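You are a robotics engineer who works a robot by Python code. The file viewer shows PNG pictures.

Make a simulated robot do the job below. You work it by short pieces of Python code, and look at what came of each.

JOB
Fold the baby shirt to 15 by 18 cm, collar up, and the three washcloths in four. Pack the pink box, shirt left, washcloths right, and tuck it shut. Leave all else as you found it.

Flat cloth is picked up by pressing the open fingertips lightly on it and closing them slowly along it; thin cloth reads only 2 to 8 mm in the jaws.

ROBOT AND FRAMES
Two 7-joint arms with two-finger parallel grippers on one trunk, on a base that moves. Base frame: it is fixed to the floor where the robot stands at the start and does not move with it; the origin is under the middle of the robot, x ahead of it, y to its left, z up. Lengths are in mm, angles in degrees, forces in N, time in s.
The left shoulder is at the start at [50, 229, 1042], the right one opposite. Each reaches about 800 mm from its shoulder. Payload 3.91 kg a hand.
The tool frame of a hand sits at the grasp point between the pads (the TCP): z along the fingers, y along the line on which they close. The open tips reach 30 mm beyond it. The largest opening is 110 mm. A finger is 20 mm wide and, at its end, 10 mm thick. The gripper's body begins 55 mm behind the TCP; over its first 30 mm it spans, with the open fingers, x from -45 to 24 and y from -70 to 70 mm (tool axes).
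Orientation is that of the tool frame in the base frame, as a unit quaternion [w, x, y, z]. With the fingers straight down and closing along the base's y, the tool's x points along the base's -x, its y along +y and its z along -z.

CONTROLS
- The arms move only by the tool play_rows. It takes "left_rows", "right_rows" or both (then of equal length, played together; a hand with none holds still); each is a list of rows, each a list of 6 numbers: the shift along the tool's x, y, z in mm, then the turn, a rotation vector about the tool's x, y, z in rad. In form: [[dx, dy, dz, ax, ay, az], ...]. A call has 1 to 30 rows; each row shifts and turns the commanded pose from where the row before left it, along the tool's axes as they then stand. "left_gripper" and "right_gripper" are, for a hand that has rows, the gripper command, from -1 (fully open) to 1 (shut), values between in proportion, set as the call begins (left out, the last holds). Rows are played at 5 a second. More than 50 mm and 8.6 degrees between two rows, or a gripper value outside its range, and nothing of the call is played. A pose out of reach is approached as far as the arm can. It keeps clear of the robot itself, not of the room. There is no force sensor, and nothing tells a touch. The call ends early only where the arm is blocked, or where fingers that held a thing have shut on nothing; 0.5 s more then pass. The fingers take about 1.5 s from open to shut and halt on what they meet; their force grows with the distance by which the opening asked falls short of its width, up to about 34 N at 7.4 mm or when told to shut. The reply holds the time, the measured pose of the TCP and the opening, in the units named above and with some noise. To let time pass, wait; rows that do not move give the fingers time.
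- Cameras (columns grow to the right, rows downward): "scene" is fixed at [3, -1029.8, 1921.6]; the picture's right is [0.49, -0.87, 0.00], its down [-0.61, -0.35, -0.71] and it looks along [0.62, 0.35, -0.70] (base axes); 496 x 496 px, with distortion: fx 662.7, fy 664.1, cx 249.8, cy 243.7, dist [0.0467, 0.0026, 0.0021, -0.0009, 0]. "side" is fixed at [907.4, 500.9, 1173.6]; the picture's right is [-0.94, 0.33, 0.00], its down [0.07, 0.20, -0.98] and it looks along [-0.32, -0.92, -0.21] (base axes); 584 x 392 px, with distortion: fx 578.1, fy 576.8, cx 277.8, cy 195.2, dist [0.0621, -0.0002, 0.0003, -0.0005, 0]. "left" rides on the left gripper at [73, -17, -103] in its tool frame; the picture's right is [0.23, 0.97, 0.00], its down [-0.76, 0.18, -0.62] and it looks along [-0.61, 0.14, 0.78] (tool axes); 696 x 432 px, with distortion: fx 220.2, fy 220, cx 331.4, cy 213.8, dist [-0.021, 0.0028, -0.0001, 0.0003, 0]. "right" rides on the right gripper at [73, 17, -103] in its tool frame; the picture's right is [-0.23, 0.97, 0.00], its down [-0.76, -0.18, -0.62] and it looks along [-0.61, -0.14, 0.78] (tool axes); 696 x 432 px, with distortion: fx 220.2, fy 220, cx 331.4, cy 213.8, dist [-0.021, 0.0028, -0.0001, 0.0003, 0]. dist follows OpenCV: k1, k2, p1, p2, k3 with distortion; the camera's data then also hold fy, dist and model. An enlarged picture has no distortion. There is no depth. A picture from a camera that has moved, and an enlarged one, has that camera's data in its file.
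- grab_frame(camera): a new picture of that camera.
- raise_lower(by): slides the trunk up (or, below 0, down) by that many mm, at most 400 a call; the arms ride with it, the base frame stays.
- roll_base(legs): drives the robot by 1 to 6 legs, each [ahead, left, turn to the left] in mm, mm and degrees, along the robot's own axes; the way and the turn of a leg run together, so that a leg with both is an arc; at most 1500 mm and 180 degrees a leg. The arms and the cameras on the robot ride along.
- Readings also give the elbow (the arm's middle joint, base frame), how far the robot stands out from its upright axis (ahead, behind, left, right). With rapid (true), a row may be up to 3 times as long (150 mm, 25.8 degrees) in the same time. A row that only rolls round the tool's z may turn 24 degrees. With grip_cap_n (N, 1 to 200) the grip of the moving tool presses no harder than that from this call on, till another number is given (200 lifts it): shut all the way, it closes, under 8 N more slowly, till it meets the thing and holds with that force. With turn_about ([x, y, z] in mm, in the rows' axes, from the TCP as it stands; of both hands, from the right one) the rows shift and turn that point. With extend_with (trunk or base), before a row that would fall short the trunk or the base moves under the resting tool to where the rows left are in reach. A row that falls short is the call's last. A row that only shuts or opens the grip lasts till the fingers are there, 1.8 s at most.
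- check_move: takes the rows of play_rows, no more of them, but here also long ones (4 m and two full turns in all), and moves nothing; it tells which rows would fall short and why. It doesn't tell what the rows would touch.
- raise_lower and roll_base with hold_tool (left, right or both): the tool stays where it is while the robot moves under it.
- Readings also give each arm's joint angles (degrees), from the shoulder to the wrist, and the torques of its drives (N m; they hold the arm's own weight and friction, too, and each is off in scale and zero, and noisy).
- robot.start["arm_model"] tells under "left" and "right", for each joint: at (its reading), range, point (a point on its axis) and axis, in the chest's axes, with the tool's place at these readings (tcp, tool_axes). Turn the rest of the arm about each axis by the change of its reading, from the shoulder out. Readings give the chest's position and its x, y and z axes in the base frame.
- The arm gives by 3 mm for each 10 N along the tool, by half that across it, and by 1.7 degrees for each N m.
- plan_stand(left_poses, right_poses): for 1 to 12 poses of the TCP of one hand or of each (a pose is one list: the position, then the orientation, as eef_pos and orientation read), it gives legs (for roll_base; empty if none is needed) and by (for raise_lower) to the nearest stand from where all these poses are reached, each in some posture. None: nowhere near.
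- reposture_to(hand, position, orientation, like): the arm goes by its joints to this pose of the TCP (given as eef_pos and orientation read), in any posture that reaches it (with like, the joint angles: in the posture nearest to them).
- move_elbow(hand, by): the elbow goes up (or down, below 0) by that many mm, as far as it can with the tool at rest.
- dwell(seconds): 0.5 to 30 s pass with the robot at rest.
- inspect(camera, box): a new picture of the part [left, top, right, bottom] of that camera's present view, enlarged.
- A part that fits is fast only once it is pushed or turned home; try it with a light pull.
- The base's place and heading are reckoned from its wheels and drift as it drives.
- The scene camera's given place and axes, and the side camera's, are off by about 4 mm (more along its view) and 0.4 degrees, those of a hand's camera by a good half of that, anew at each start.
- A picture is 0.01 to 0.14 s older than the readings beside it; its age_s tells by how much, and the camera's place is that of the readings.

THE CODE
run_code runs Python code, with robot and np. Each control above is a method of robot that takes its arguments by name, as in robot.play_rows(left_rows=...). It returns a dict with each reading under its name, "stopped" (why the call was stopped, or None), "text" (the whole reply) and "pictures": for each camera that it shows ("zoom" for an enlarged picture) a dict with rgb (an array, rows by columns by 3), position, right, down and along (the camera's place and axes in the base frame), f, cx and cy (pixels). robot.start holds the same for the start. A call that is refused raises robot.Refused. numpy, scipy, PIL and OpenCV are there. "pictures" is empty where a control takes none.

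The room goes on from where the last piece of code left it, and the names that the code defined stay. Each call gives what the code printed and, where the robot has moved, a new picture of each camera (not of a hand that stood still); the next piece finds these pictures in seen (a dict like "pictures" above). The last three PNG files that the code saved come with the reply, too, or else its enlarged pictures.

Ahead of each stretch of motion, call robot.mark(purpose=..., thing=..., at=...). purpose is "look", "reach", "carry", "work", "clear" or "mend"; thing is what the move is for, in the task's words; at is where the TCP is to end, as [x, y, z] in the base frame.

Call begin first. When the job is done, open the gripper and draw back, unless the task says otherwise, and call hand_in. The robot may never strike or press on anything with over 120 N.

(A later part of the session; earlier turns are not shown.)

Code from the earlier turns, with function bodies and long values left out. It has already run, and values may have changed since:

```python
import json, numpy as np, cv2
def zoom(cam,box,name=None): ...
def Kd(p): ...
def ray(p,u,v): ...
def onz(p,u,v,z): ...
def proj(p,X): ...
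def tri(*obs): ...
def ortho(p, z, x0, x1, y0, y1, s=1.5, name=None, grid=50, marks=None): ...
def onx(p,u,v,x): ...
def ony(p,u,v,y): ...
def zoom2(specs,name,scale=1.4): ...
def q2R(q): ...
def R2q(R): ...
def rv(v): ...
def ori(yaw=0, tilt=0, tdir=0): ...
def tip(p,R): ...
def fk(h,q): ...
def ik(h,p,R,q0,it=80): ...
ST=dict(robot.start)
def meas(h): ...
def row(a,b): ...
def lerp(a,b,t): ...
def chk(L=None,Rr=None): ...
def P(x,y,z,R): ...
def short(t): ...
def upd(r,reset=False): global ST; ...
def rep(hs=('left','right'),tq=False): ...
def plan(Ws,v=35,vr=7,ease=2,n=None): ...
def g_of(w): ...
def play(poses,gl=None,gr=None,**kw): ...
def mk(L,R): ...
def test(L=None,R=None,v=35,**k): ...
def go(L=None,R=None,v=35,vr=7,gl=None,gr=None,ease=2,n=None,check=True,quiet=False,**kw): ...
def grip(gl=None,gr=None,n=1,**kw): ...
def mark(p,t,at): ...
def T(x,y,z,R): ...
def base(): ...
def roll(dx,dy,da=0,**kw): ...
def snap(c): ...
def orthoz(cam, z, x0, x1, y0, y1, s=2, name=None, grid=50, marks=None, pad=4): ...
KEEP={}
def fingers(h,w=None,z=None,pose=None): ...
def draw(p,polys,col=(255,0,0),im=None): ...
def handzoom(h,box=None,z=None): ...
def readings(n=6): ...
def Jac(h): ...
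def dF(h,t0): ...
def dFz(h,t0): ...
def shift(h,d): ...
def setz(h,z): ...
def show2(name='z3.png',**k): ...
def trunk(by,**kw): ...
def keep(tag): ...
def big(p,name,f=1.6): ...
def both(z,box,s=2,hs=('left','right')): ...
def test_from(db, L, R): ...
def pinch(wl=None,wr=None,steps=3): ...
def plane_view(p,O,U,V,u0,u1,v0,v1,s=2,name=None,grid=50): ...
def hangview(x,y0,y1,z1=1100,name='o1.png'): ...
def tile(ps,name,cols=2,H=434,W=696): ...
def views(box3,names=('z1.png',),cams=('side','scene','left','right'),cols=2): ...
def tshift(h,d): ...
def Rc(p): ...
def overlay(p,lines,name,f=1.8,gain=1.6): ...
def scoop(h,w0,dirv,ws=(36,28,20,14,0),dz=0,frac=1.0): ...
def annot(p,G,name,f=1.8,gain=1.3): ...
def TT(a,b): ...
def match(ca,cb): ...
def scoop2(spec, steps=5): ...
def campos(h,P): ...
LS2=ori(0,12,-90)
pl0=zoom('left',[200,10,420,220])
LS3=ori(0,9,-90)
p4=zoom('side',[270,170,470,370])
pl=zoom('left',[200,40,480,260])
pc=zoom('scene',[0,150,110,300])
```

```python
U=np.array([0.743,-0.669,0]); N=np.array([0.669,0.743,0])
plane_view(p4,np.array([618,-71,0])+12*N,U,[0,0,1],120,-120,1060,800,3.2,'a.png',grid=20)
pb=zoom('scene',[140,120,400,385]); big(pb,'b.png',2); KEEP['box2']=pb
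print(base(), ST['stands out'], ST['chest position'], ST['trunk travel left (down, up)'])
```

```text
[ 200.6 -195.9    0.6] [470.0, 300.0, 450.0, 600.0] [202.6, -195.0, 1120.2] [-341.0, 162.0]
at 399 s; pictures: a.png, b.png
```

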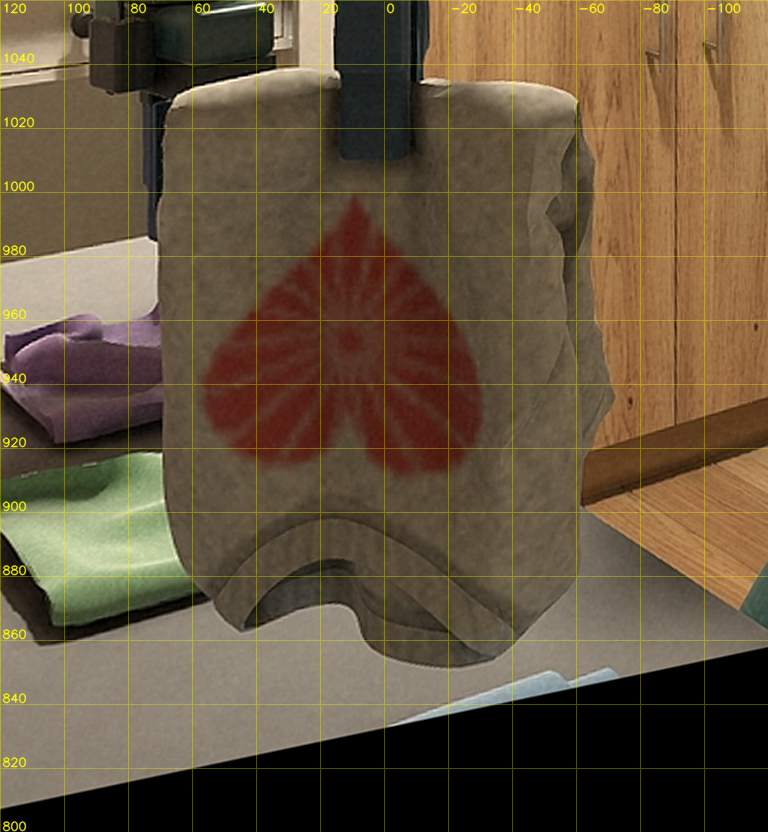

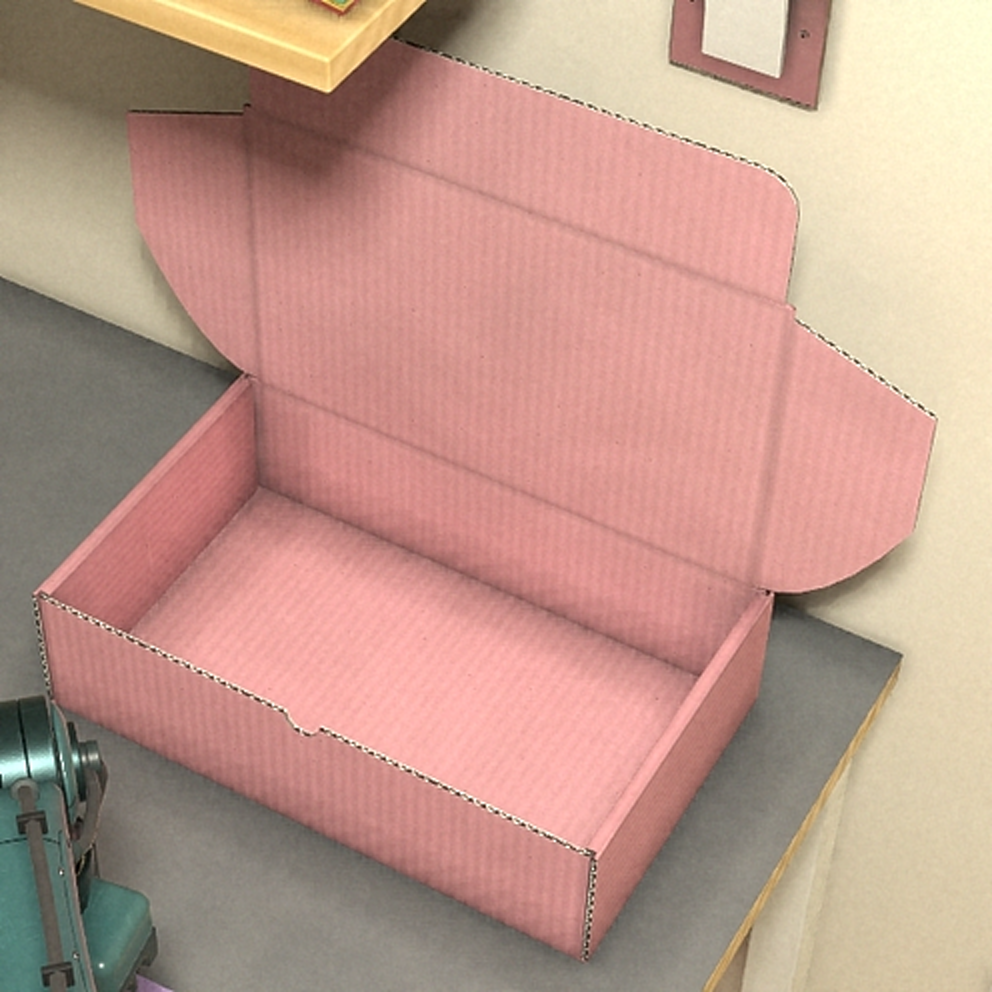

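```python
Lbox=[T(720,-120-335,1060,ori(-75,25,0)),T(860,-467,1065,ori(-90,52,0)),T(915,-467,1000,ori(-90,52,0)),T(912,-467,945,ori(-90,50,0)),T(850,-467,895,ori(-90,38,0)),T(800,-467,845,ori(-90,20,0)),T(778,-467,812,ori(-90,8,0))]
print(test_from((25,-336),Lbox,None))
mark('carry','baby shirt',[645,-406,1040])
roll(23,-350)
rep()
p4=zoom('side',[30,130,400,380]); pl=snap('left'); pr=snap('right'); pc=zoom('scene',[0,120,400,496])
tile([p4,pl,pr,pc],'a.png')
```

```text
every row is in reach
base [ 226.  -541.4    0.4] [228.0, -544.7, 1120.5]
left t 402.2 tcp [ 645.1 -423.4 1039.9] tip [ 645.2 -423.4 1009.9] err [0. 0. 0.] 0.0 w 5.7 elb [ 536. -150. 1166.] q [  99   35  -81  106  101 -102   30] 
right t 402.2 tcp [ 527.3 -898.   877.7] tip [ 527.3 -897.9  847.7] err [0. 0. 0.] 0.0 w 18.0 elb [  296. -1083.  1120.] q [ 54  91 -66 132  82 -80  35]
at 404 s; pictures: scene, right, left, side, a.png
```

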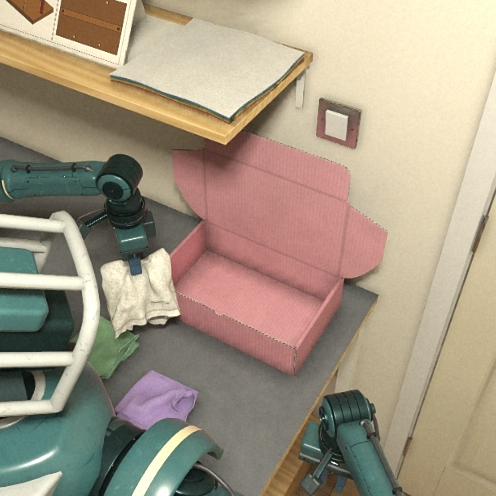

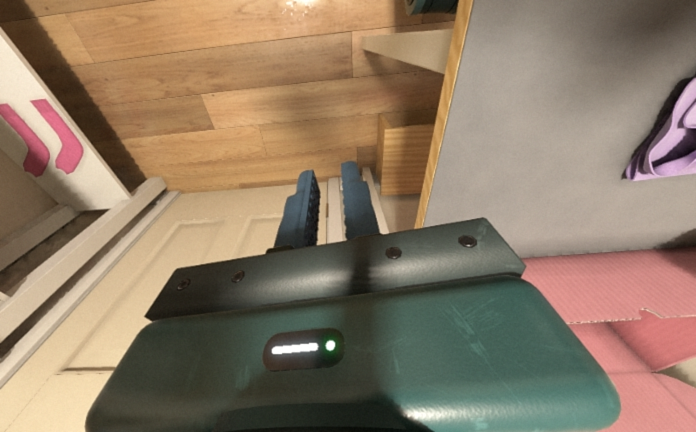

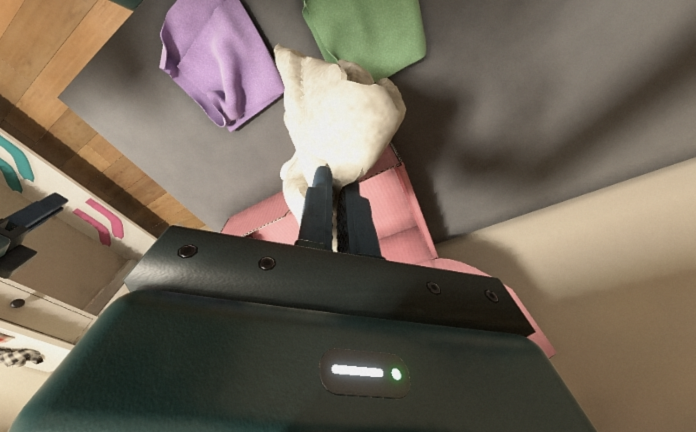

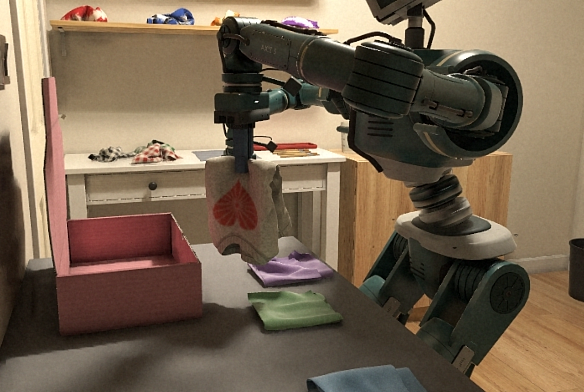

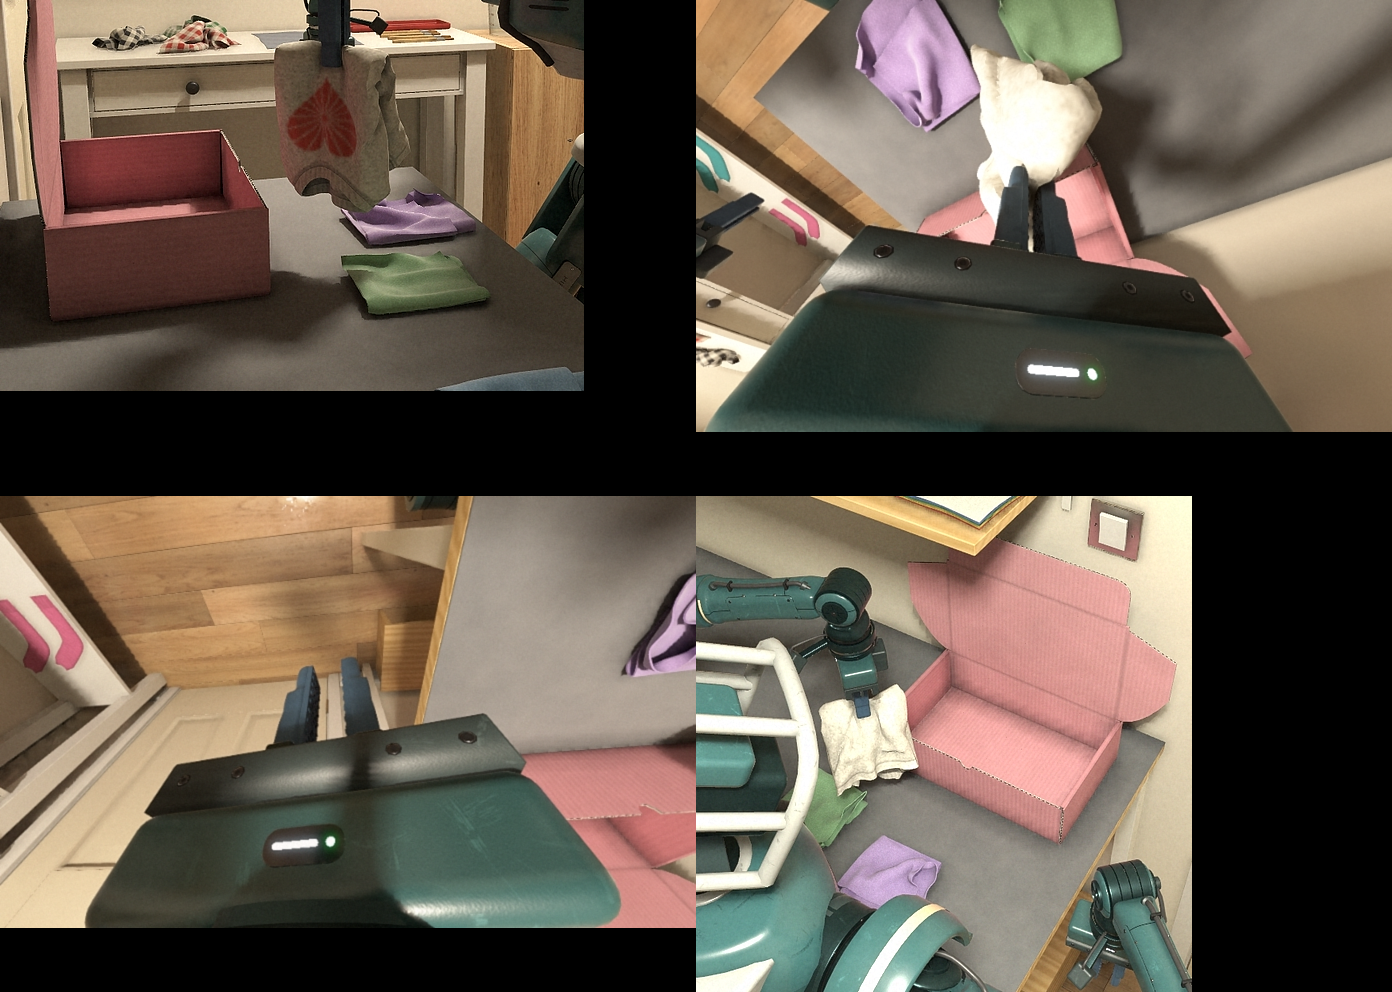

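```python
BOX={'FL':(729.5,-370.6),'FR':(721,-728),'BL':(941,-376),'BR':(932,-733)}
def boxlines(B=None,zt=877,zb=781):
    B=B or BOX
    t=[(*B[k],zt) for k in('FL','FR','BR','BL','FL')]; b=[(*B[k],zb) for k in('FR','FL','BL')]
    return [t,b,[(*B['FL'],zt),(*B['FL'],zb)]]
pl=zoom('left',[200,110,500,300]); overlay(pl,boxlines(),'a.png',f=1.6,gain=1)
p,R_=meas('left')
def flines(h,w=None):
    p,R_=meas(h); w=ST[h+'_grip_width'] if w is None else w; out=[]
    for s in(1,-1):
        y=s*(w/2+10); out.append([p+R_@np.array(a) for a in[(-10,y,0),(-10,y,30),(10,y,30),(10,y,0)]])
    return out
p4=zoom('side',[215,125,275,185]); overlay(p4,flines('left'),'b.png',f=1.2)
pc=zoom('scene',[115,240,155,280]); overlay(pc,flines('left'),'c.png',f=1.2,gain=1)
```

```text
at 404 s; pictures: a.png, b.png, c.png
```

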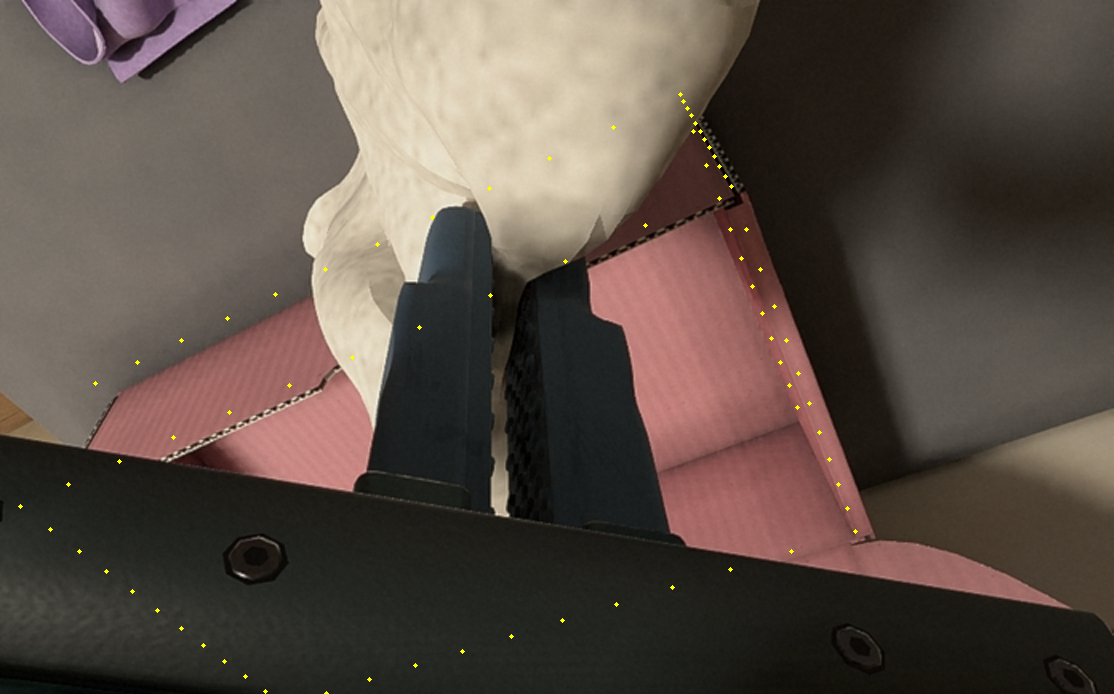

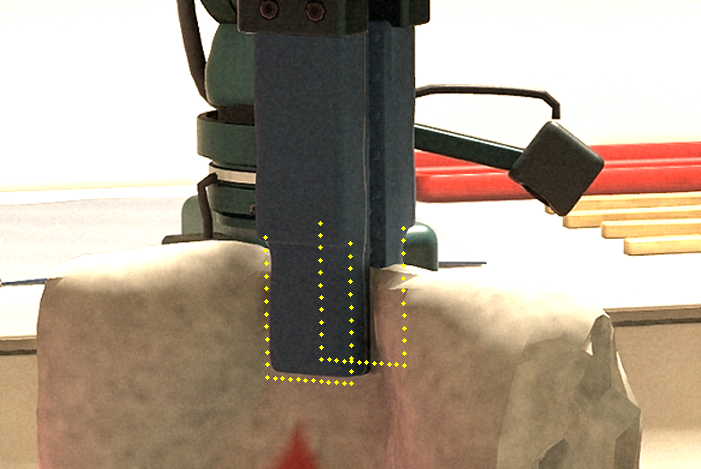

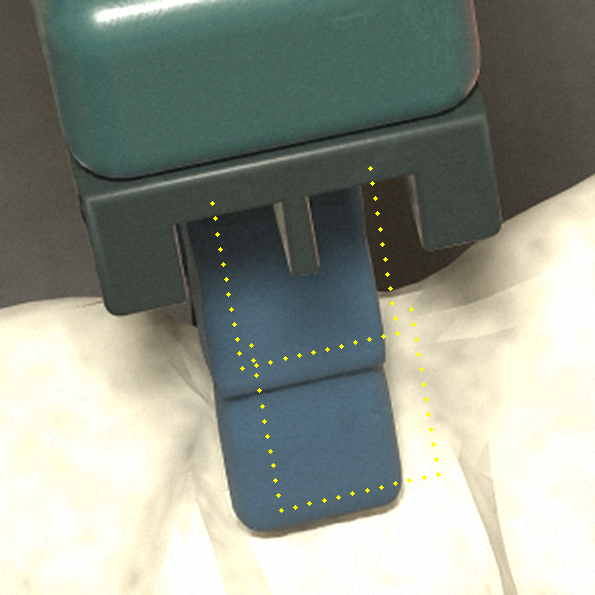

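```python
print(onz(pl,745/1.6,195/1.6,877), onz(pl,873/1.6,538/1.6,877), onz(pl,117/1.6,397/1.6,781))
mark('carry','baby shirt',[828,-458,1045])
Lp=[T(675,-440,1050,ori(-70,18,0)),T(770,-458,1062,ori(-90,38,0)),T(850,-458,1025,ori(-90,45,0))]
Rp=[T(530,-820,880,ori(8)),T(540,-730,890,ori(4)),T(545,-660,885,ori(0))]
go(L=Lp,R=Rp,v=28)
p4=zoom('side',[30,100,300,340]); pl=zoom('left',[150,0,550,260]); pc=zoom('scene',[120,150,320,350])
tile([p4,pl,pc],'a.png')
plane_view(p4,[0,-458,0],[1,0,0],[0,0,1],980,680,1100,770,2.4,'b.png')
```

```text
[ 735.09276221 -367.29365491  877.        ] [ 950.23651883 -369.47303984  877.        ] [ 734.69906866 -725.00882028  781.        ]
left t 406.8 tcp [ 828.8 -458.2 1045.7] tip [ 850.1 -458.1 1024.5] err [ 0.  -0.2 -0.5] 0.2 w 5.4 elb [ 559. -190. 1160.] q [ 98  27 -90  94  55 -76 -19] 
right t 406.8 tcp [ 544.1 -659.3  914.9] tip [ 544.  -659.3  884.9] err [-0.9  0.7 -0.1] 0.4 w 18.0 elb [ 521. -953. 1049.] q [  72   39  -75  131   82 -101   89]
at 408 s; pictures: scene, right, left, side, a.png, b.png
```

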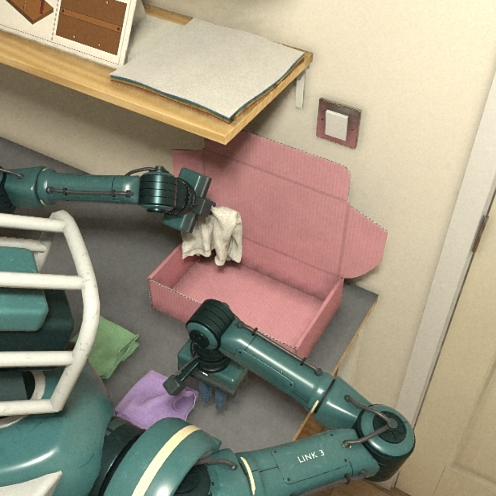

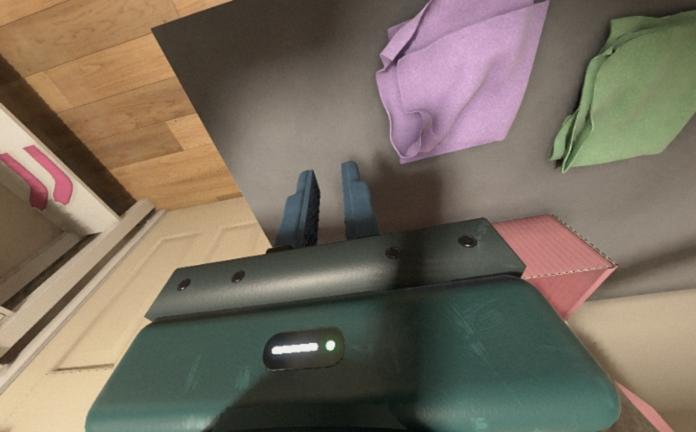

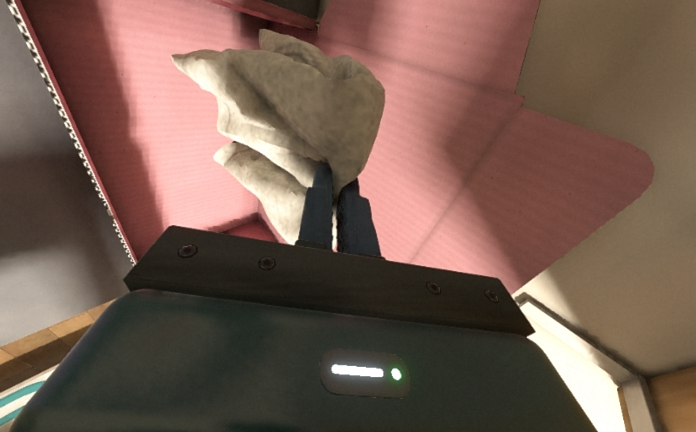

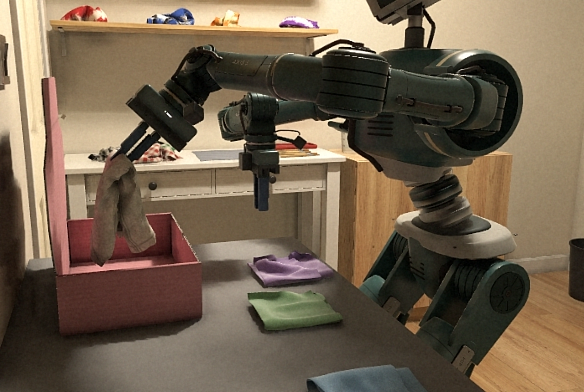

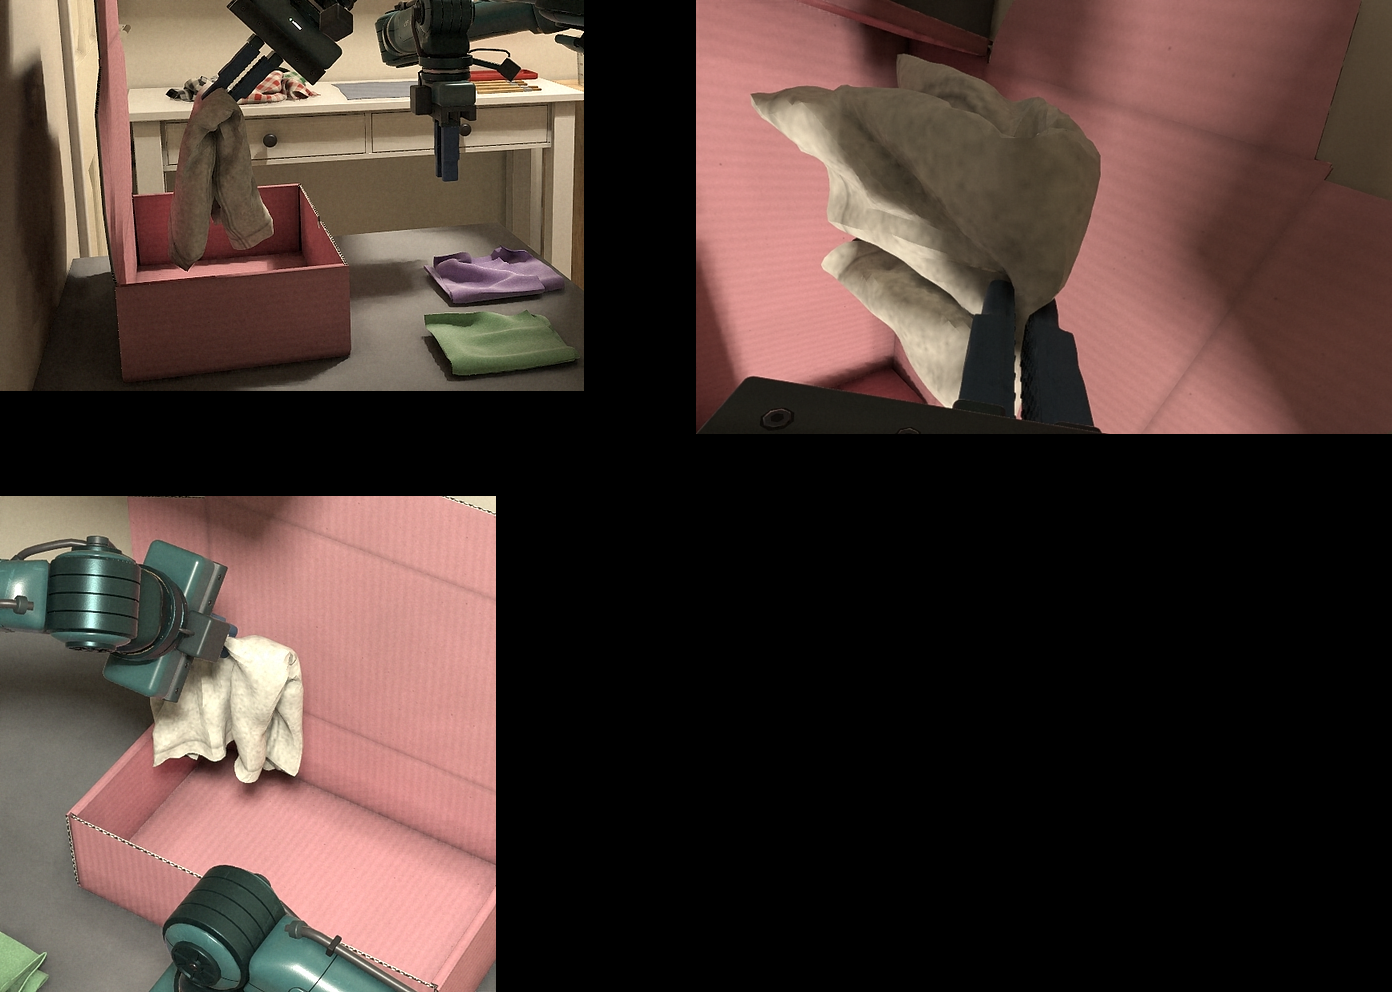

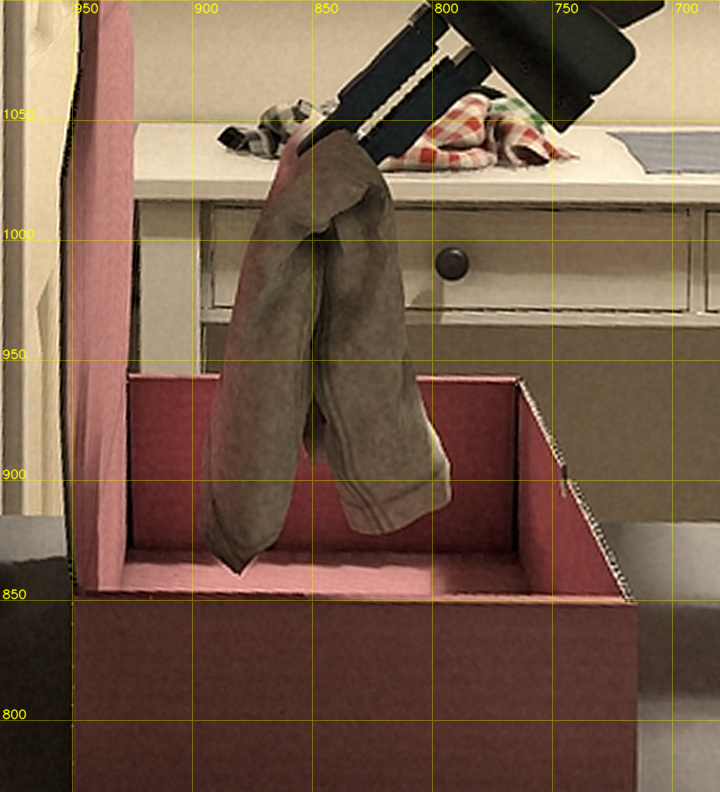

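```python
path=[(903,990,45),(914,946,45),(903,920,43),(865,893,36),(820,856,24),(786,826,11),(774,812,4)]
mark('carry','baby shirt',[772,-458,842])
go(L=[T(x,-458,z,ori(-90,t,0)) for x,z,t in path],v=18)
p4=zoom('side',[40,190,230,340]); pl=zoom('left',[200,0,600,260]); pc=zoom('scene',[130,190,290,350])
tile([p4,pl,pc],'a.png')
orthoz('left',805,710,970,-580,-350,3.2,'o1.png')
```

```text
left t 412.0 tcp [ 770.9 -457.7  841.9] tip [ 772.9 -457.9  812. ] err [-1.   0.3 -0. ] 0.4 w 5.4 elb [ 570. -226. 1072.] q [ 81  20 -92  74  80 -80 -35]
at 416 s; pictures: scene, left, side, a.png, o1.png
```

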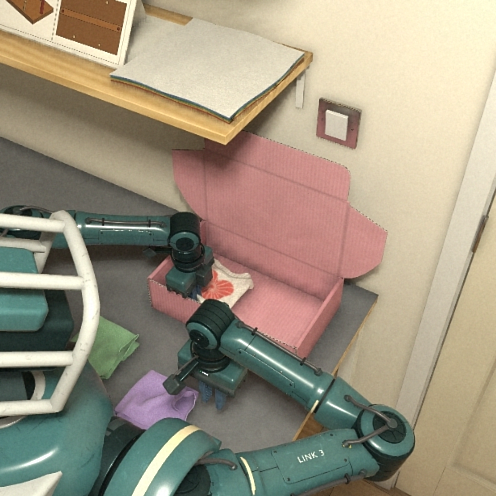

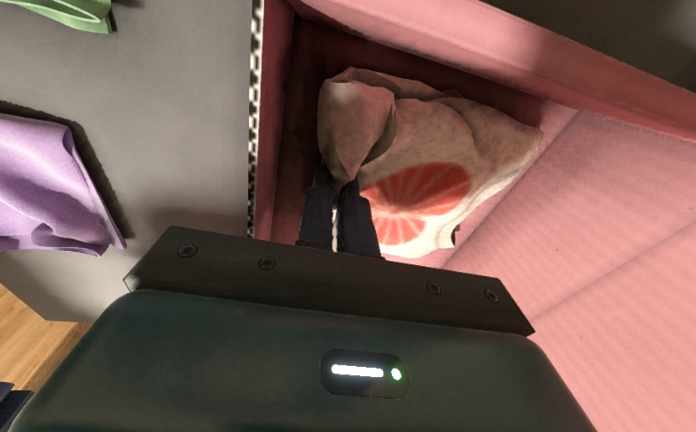

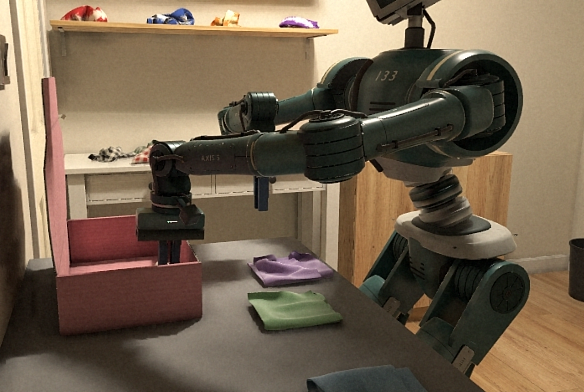

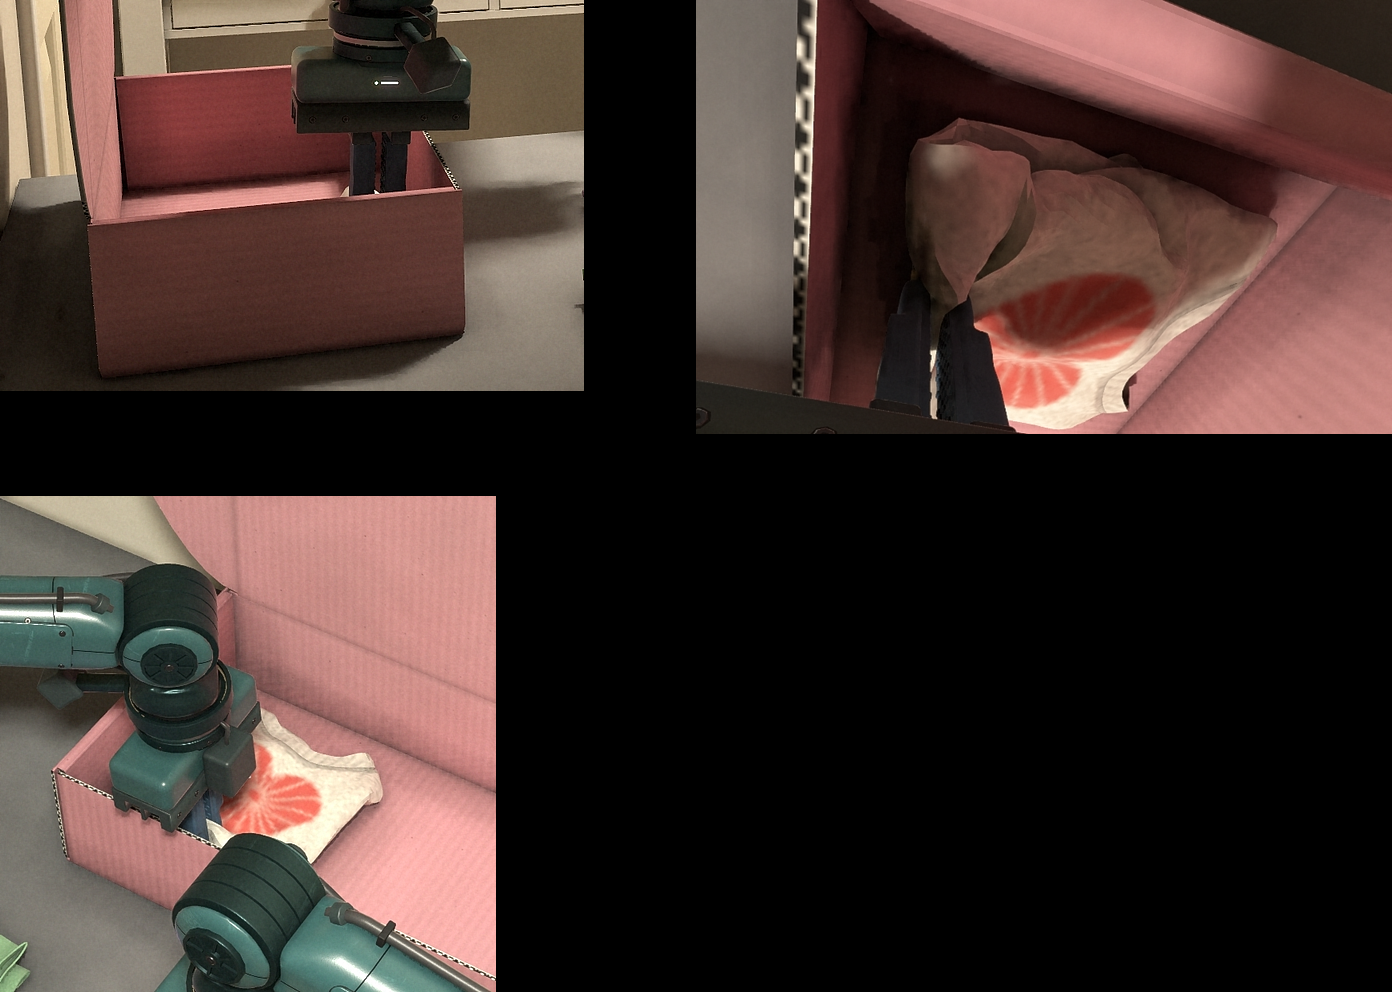

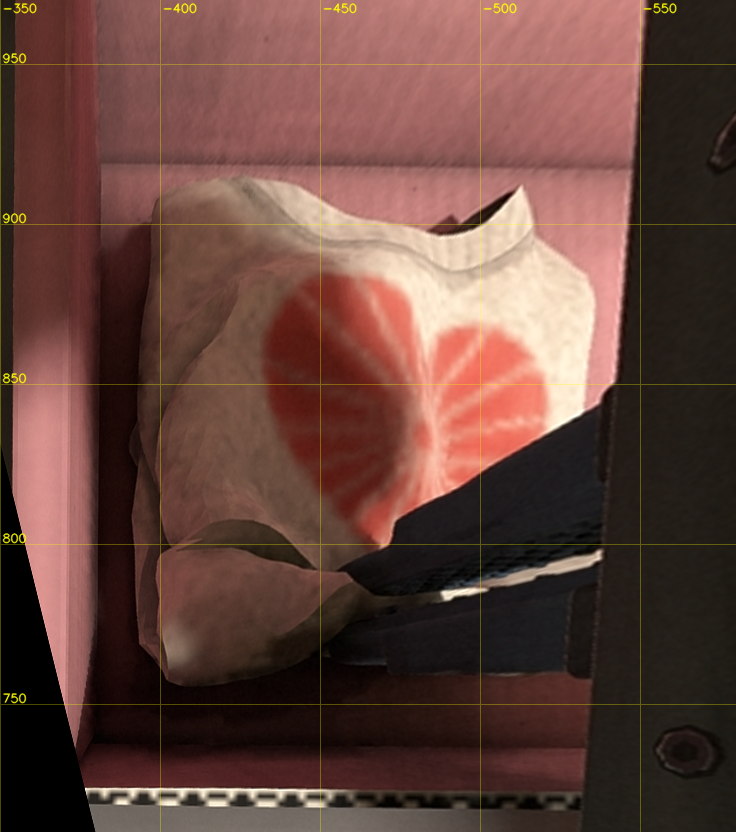

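```python
mark('carry','baby shirt',[768,-457,835])
go(L=[T(768,-457,805,ori(-90,0,0))],v=10,quiet=True)
mark('clear','baby shirt',[800,-460,920])
grip(20,None,n=1)
go(L=[T(764,-457,825,ori(-90,3,180)),T(770,-457,855,ori(-90,2,180)),T(800,-462,890,ori(-45,4,0)),T(805,-462,890,ori(0,8,0))],v=22,vr=8)
pl=zoom('left',[200,0,520,260]); pc=zoom('scene',[130,190,290,350])
tile([pl,pc],'a.png')
orthoz('left',810,710,970,-580,-350,3.2,'o1.png')
```

```text
left t 426.6 tcp [ 800.1 -461.7  919. ] tip [ 804.2 -461.6  889.3] err [-0.7  0.3 -0.7] 0.3 w 20.4 elb [ 577. -235. 1105.] q [ 87  18 -87  71  80 -86  53]
at 427 s; pictures: scene, left, side, a.png, o1.png
```

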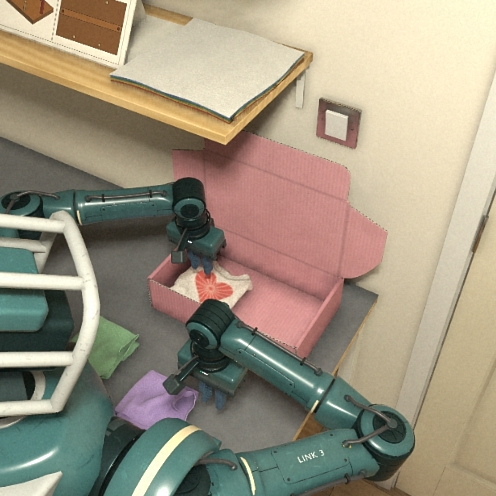

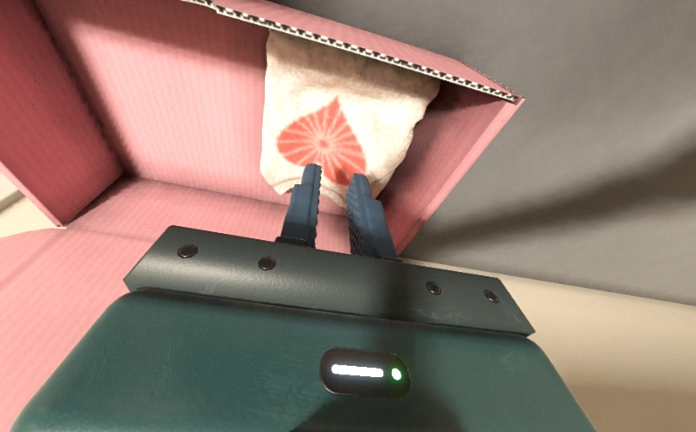

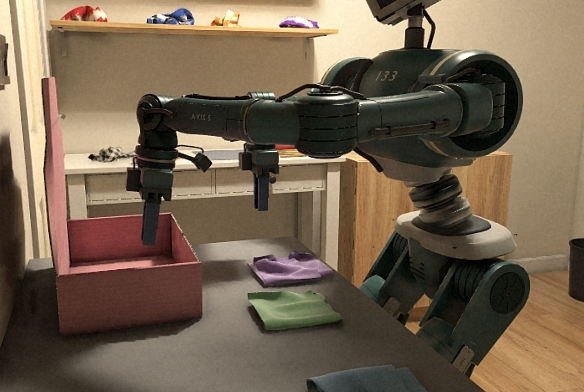

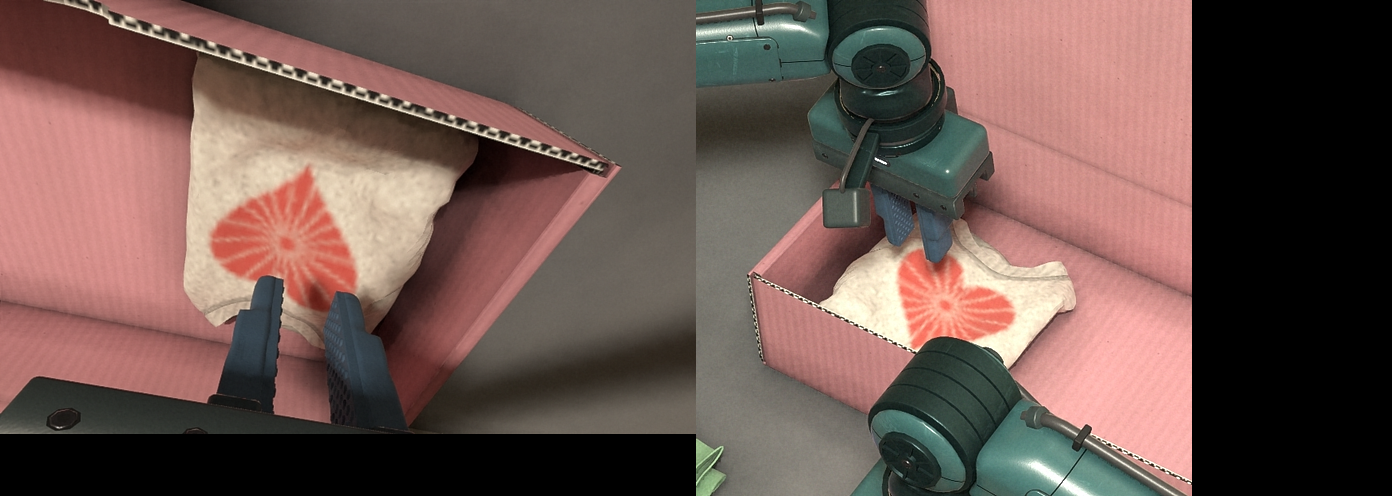

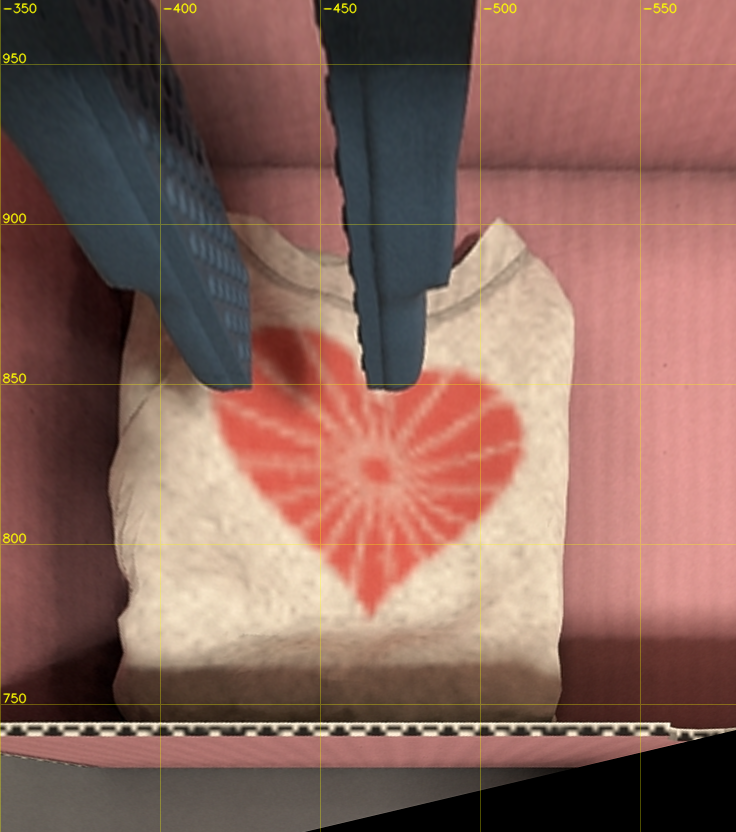

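```python
LP=ori(0,13,0)
mark('reach','baby shirt',[848,-460,825])
go(L=[T(850,-460,840,LP),T(855,-460,812,LP),T(855,-460,797,LP)],gl=70,v=18)
rep(['left'],tq=True)
pl=zoom('left',[200,0,520,260]); pc=zoom('scene',[130,190,290,350])
tile([pl,pc],'a.png')
```

```text
left t 428.6 tcp [ 847.7 -459.7  827.3] tip [ 854.3 -459.6  798. ] err [-0.6  0.3  1.1] 0.3 w 70.4 elb [ 578. -270. 1061.] q [ 79  12 -91  55  74 -72  46] 
left t 428.6 tcp [ 847.7 -459.7  827.3] tip [ 854.3 -459.6  798. ] err [-0.6  0.3  1.1] 0.3 w 70.4 elb [ 578. -270. 1061.] q [ 79  12 -91  55  74 -72  46] [15.49, -0.25, 4.48, 0.9, -0.13, 0.17, 0.09]
at 430 s; pictures: scene, left, side, a.png
```

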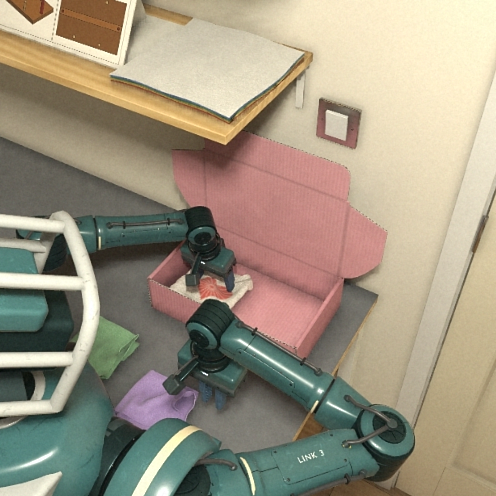

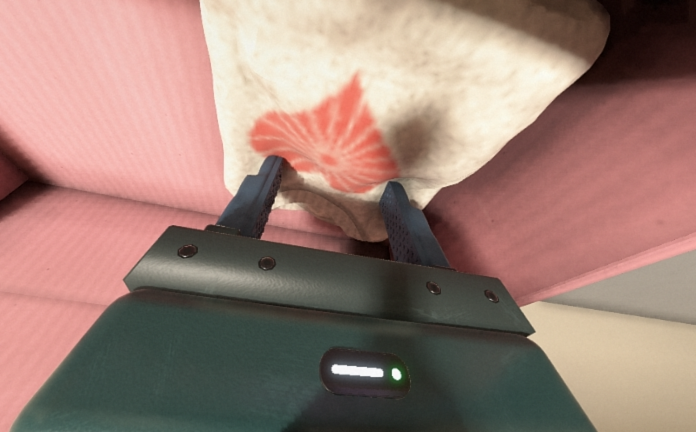

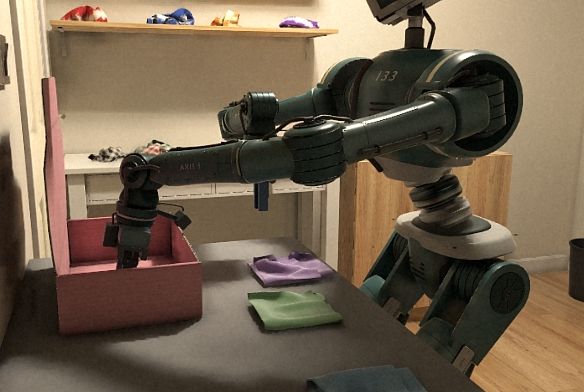

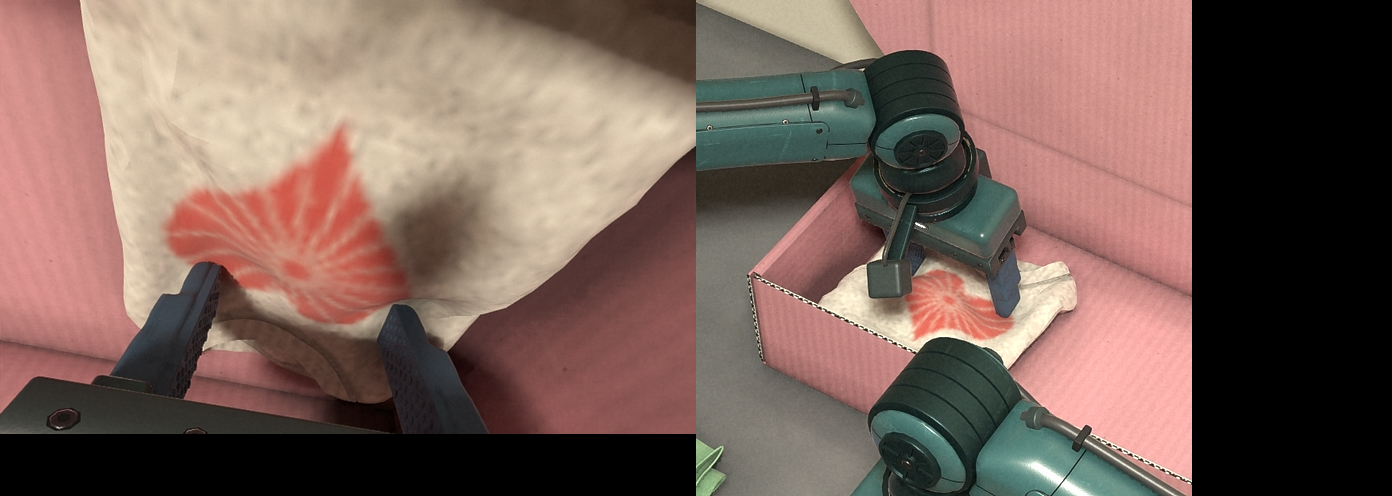

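```python
mark('work','baby shirt',[863,-467,827])
go(L=[T(870,-467,797.7,LP)],v=6,quiet=True)
mark('clear','baby shirt',[850,-465,920])
go(L=[T(869,-467,820,LP),T(858,-465,890,ori(0,6,0))],v=25)
pl=zoom('left',[200,0,520,260]); pc=zoom('scene',[130,190,290,350])
tile([pl,pc],'a.png')
orthoz('left',803,710,970,-580,-350,3.2,'o1.png')
```

```text
left t 434.7 tcp [ 854.7 -464.9  919.5] tip [ 857.8 -465.   889.7] err [-0.2  0.1 -0.3] 0.3 w 70.4 elb [ 586. -295. 1107.] q [ 87   7 -86  46  81 -86  38]
at 435 s; pictures: scene, left, side, a.png, o1.png
```

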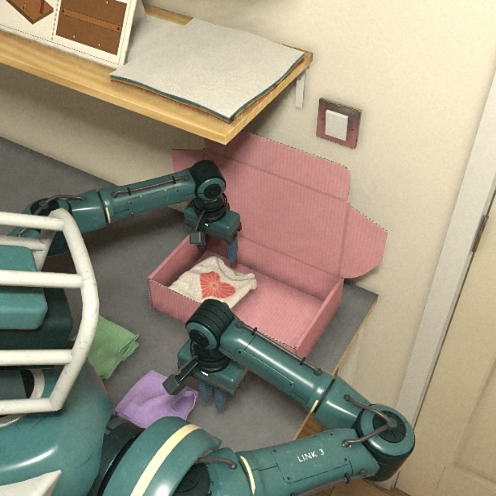

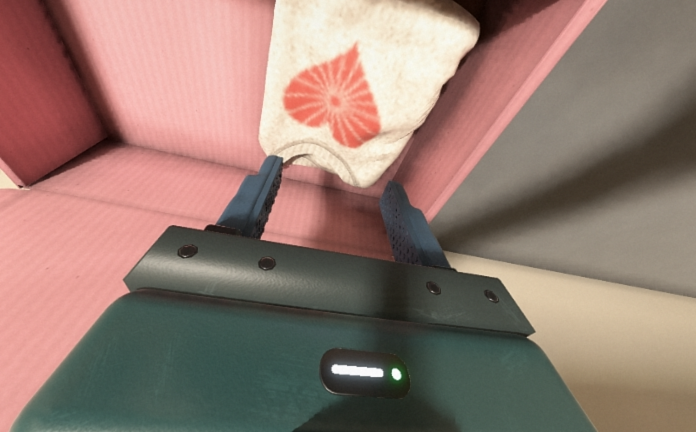

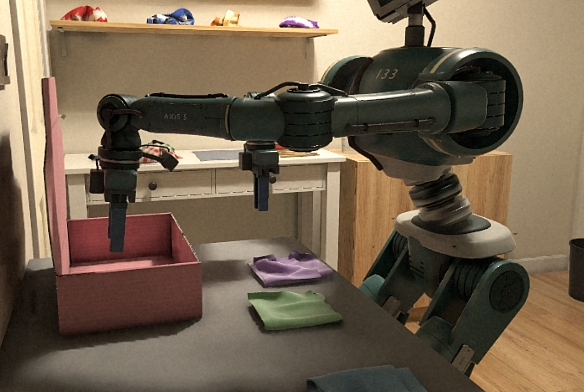

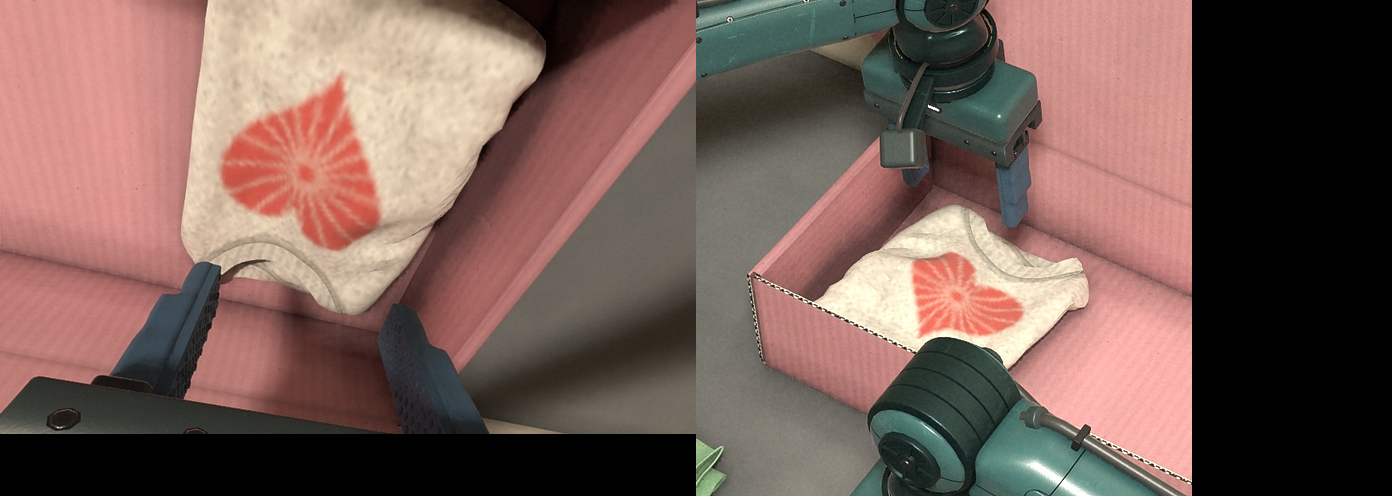

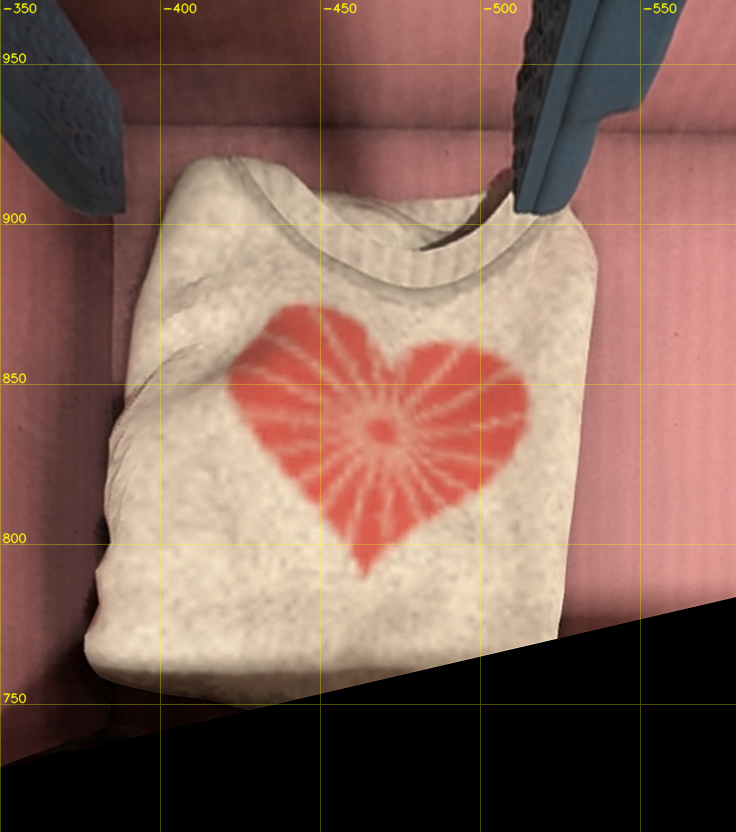

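```python
from scipy.spatial.transform import Rotation as Rot_
def WO(lean,fwd=15,yaw=180):
    return Rot_.from_euler('x',-lean,degrees=True).as_matrix()@ori(yaw,fwd,0)
Lp=[T(790,-420,925,ori(-50,10,0)),T(680,-330,900,ori(-120,14,-15)),T(586,-290,828,WO(10))]
Rp=[T(540,-610,885,ori(60,6,0)),T(535,-550,870,ori(125,12,-15)),T(528,-490,828,WO(10))]
# later poses
Rl=[T(528,-490,786,WO(10)),T(530,-560,930,WO(10)),T(690,-660,1010,WO(22)),T(838,-680,1000,WO(32)),T(838,-690,895,WO(32)),T(838,-640,845,WO(28)),T(838,-585,800,WO(25))]
print(test(None,Rp+Rl,v=100)[:300] if False else '')
print(test(Lp,Rp,v=50)[:300])
mark('reach','purple washcloth',[520,-485,856])
go(L=Lp,R=Rp,gl=38,gr=38,vr=12,v=36)
orthoz('right',790,430,630,-630,-430,4,'o2.png')
orthoz('left',790,490,690,-430,-230,4,'o1.png')
```

```text
every row is in reach
left t 440.1 tcp [ 577.1 -285.3  856.1] tip [ 584.9 -290.5  827.6] err [-1.1 -0.3 -0.4] 0.3 w 38.4 elb [ 356.  -15. 1102.] q [  79   78  -98  135   66  -62 -118] 
right t 440.1 tcp [ 520.1 -484.4  856.4] tip [ 527.9 -489.5  827.9] err [-0.1  0.6 -0.1] 0.2 w 38.0 elb [ 585. -723. 1098.] q [  87   -5 -104  110   73  -94  -64]
at 440 s; pictures: scene, right, left, side, o2.png, o1.png
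```

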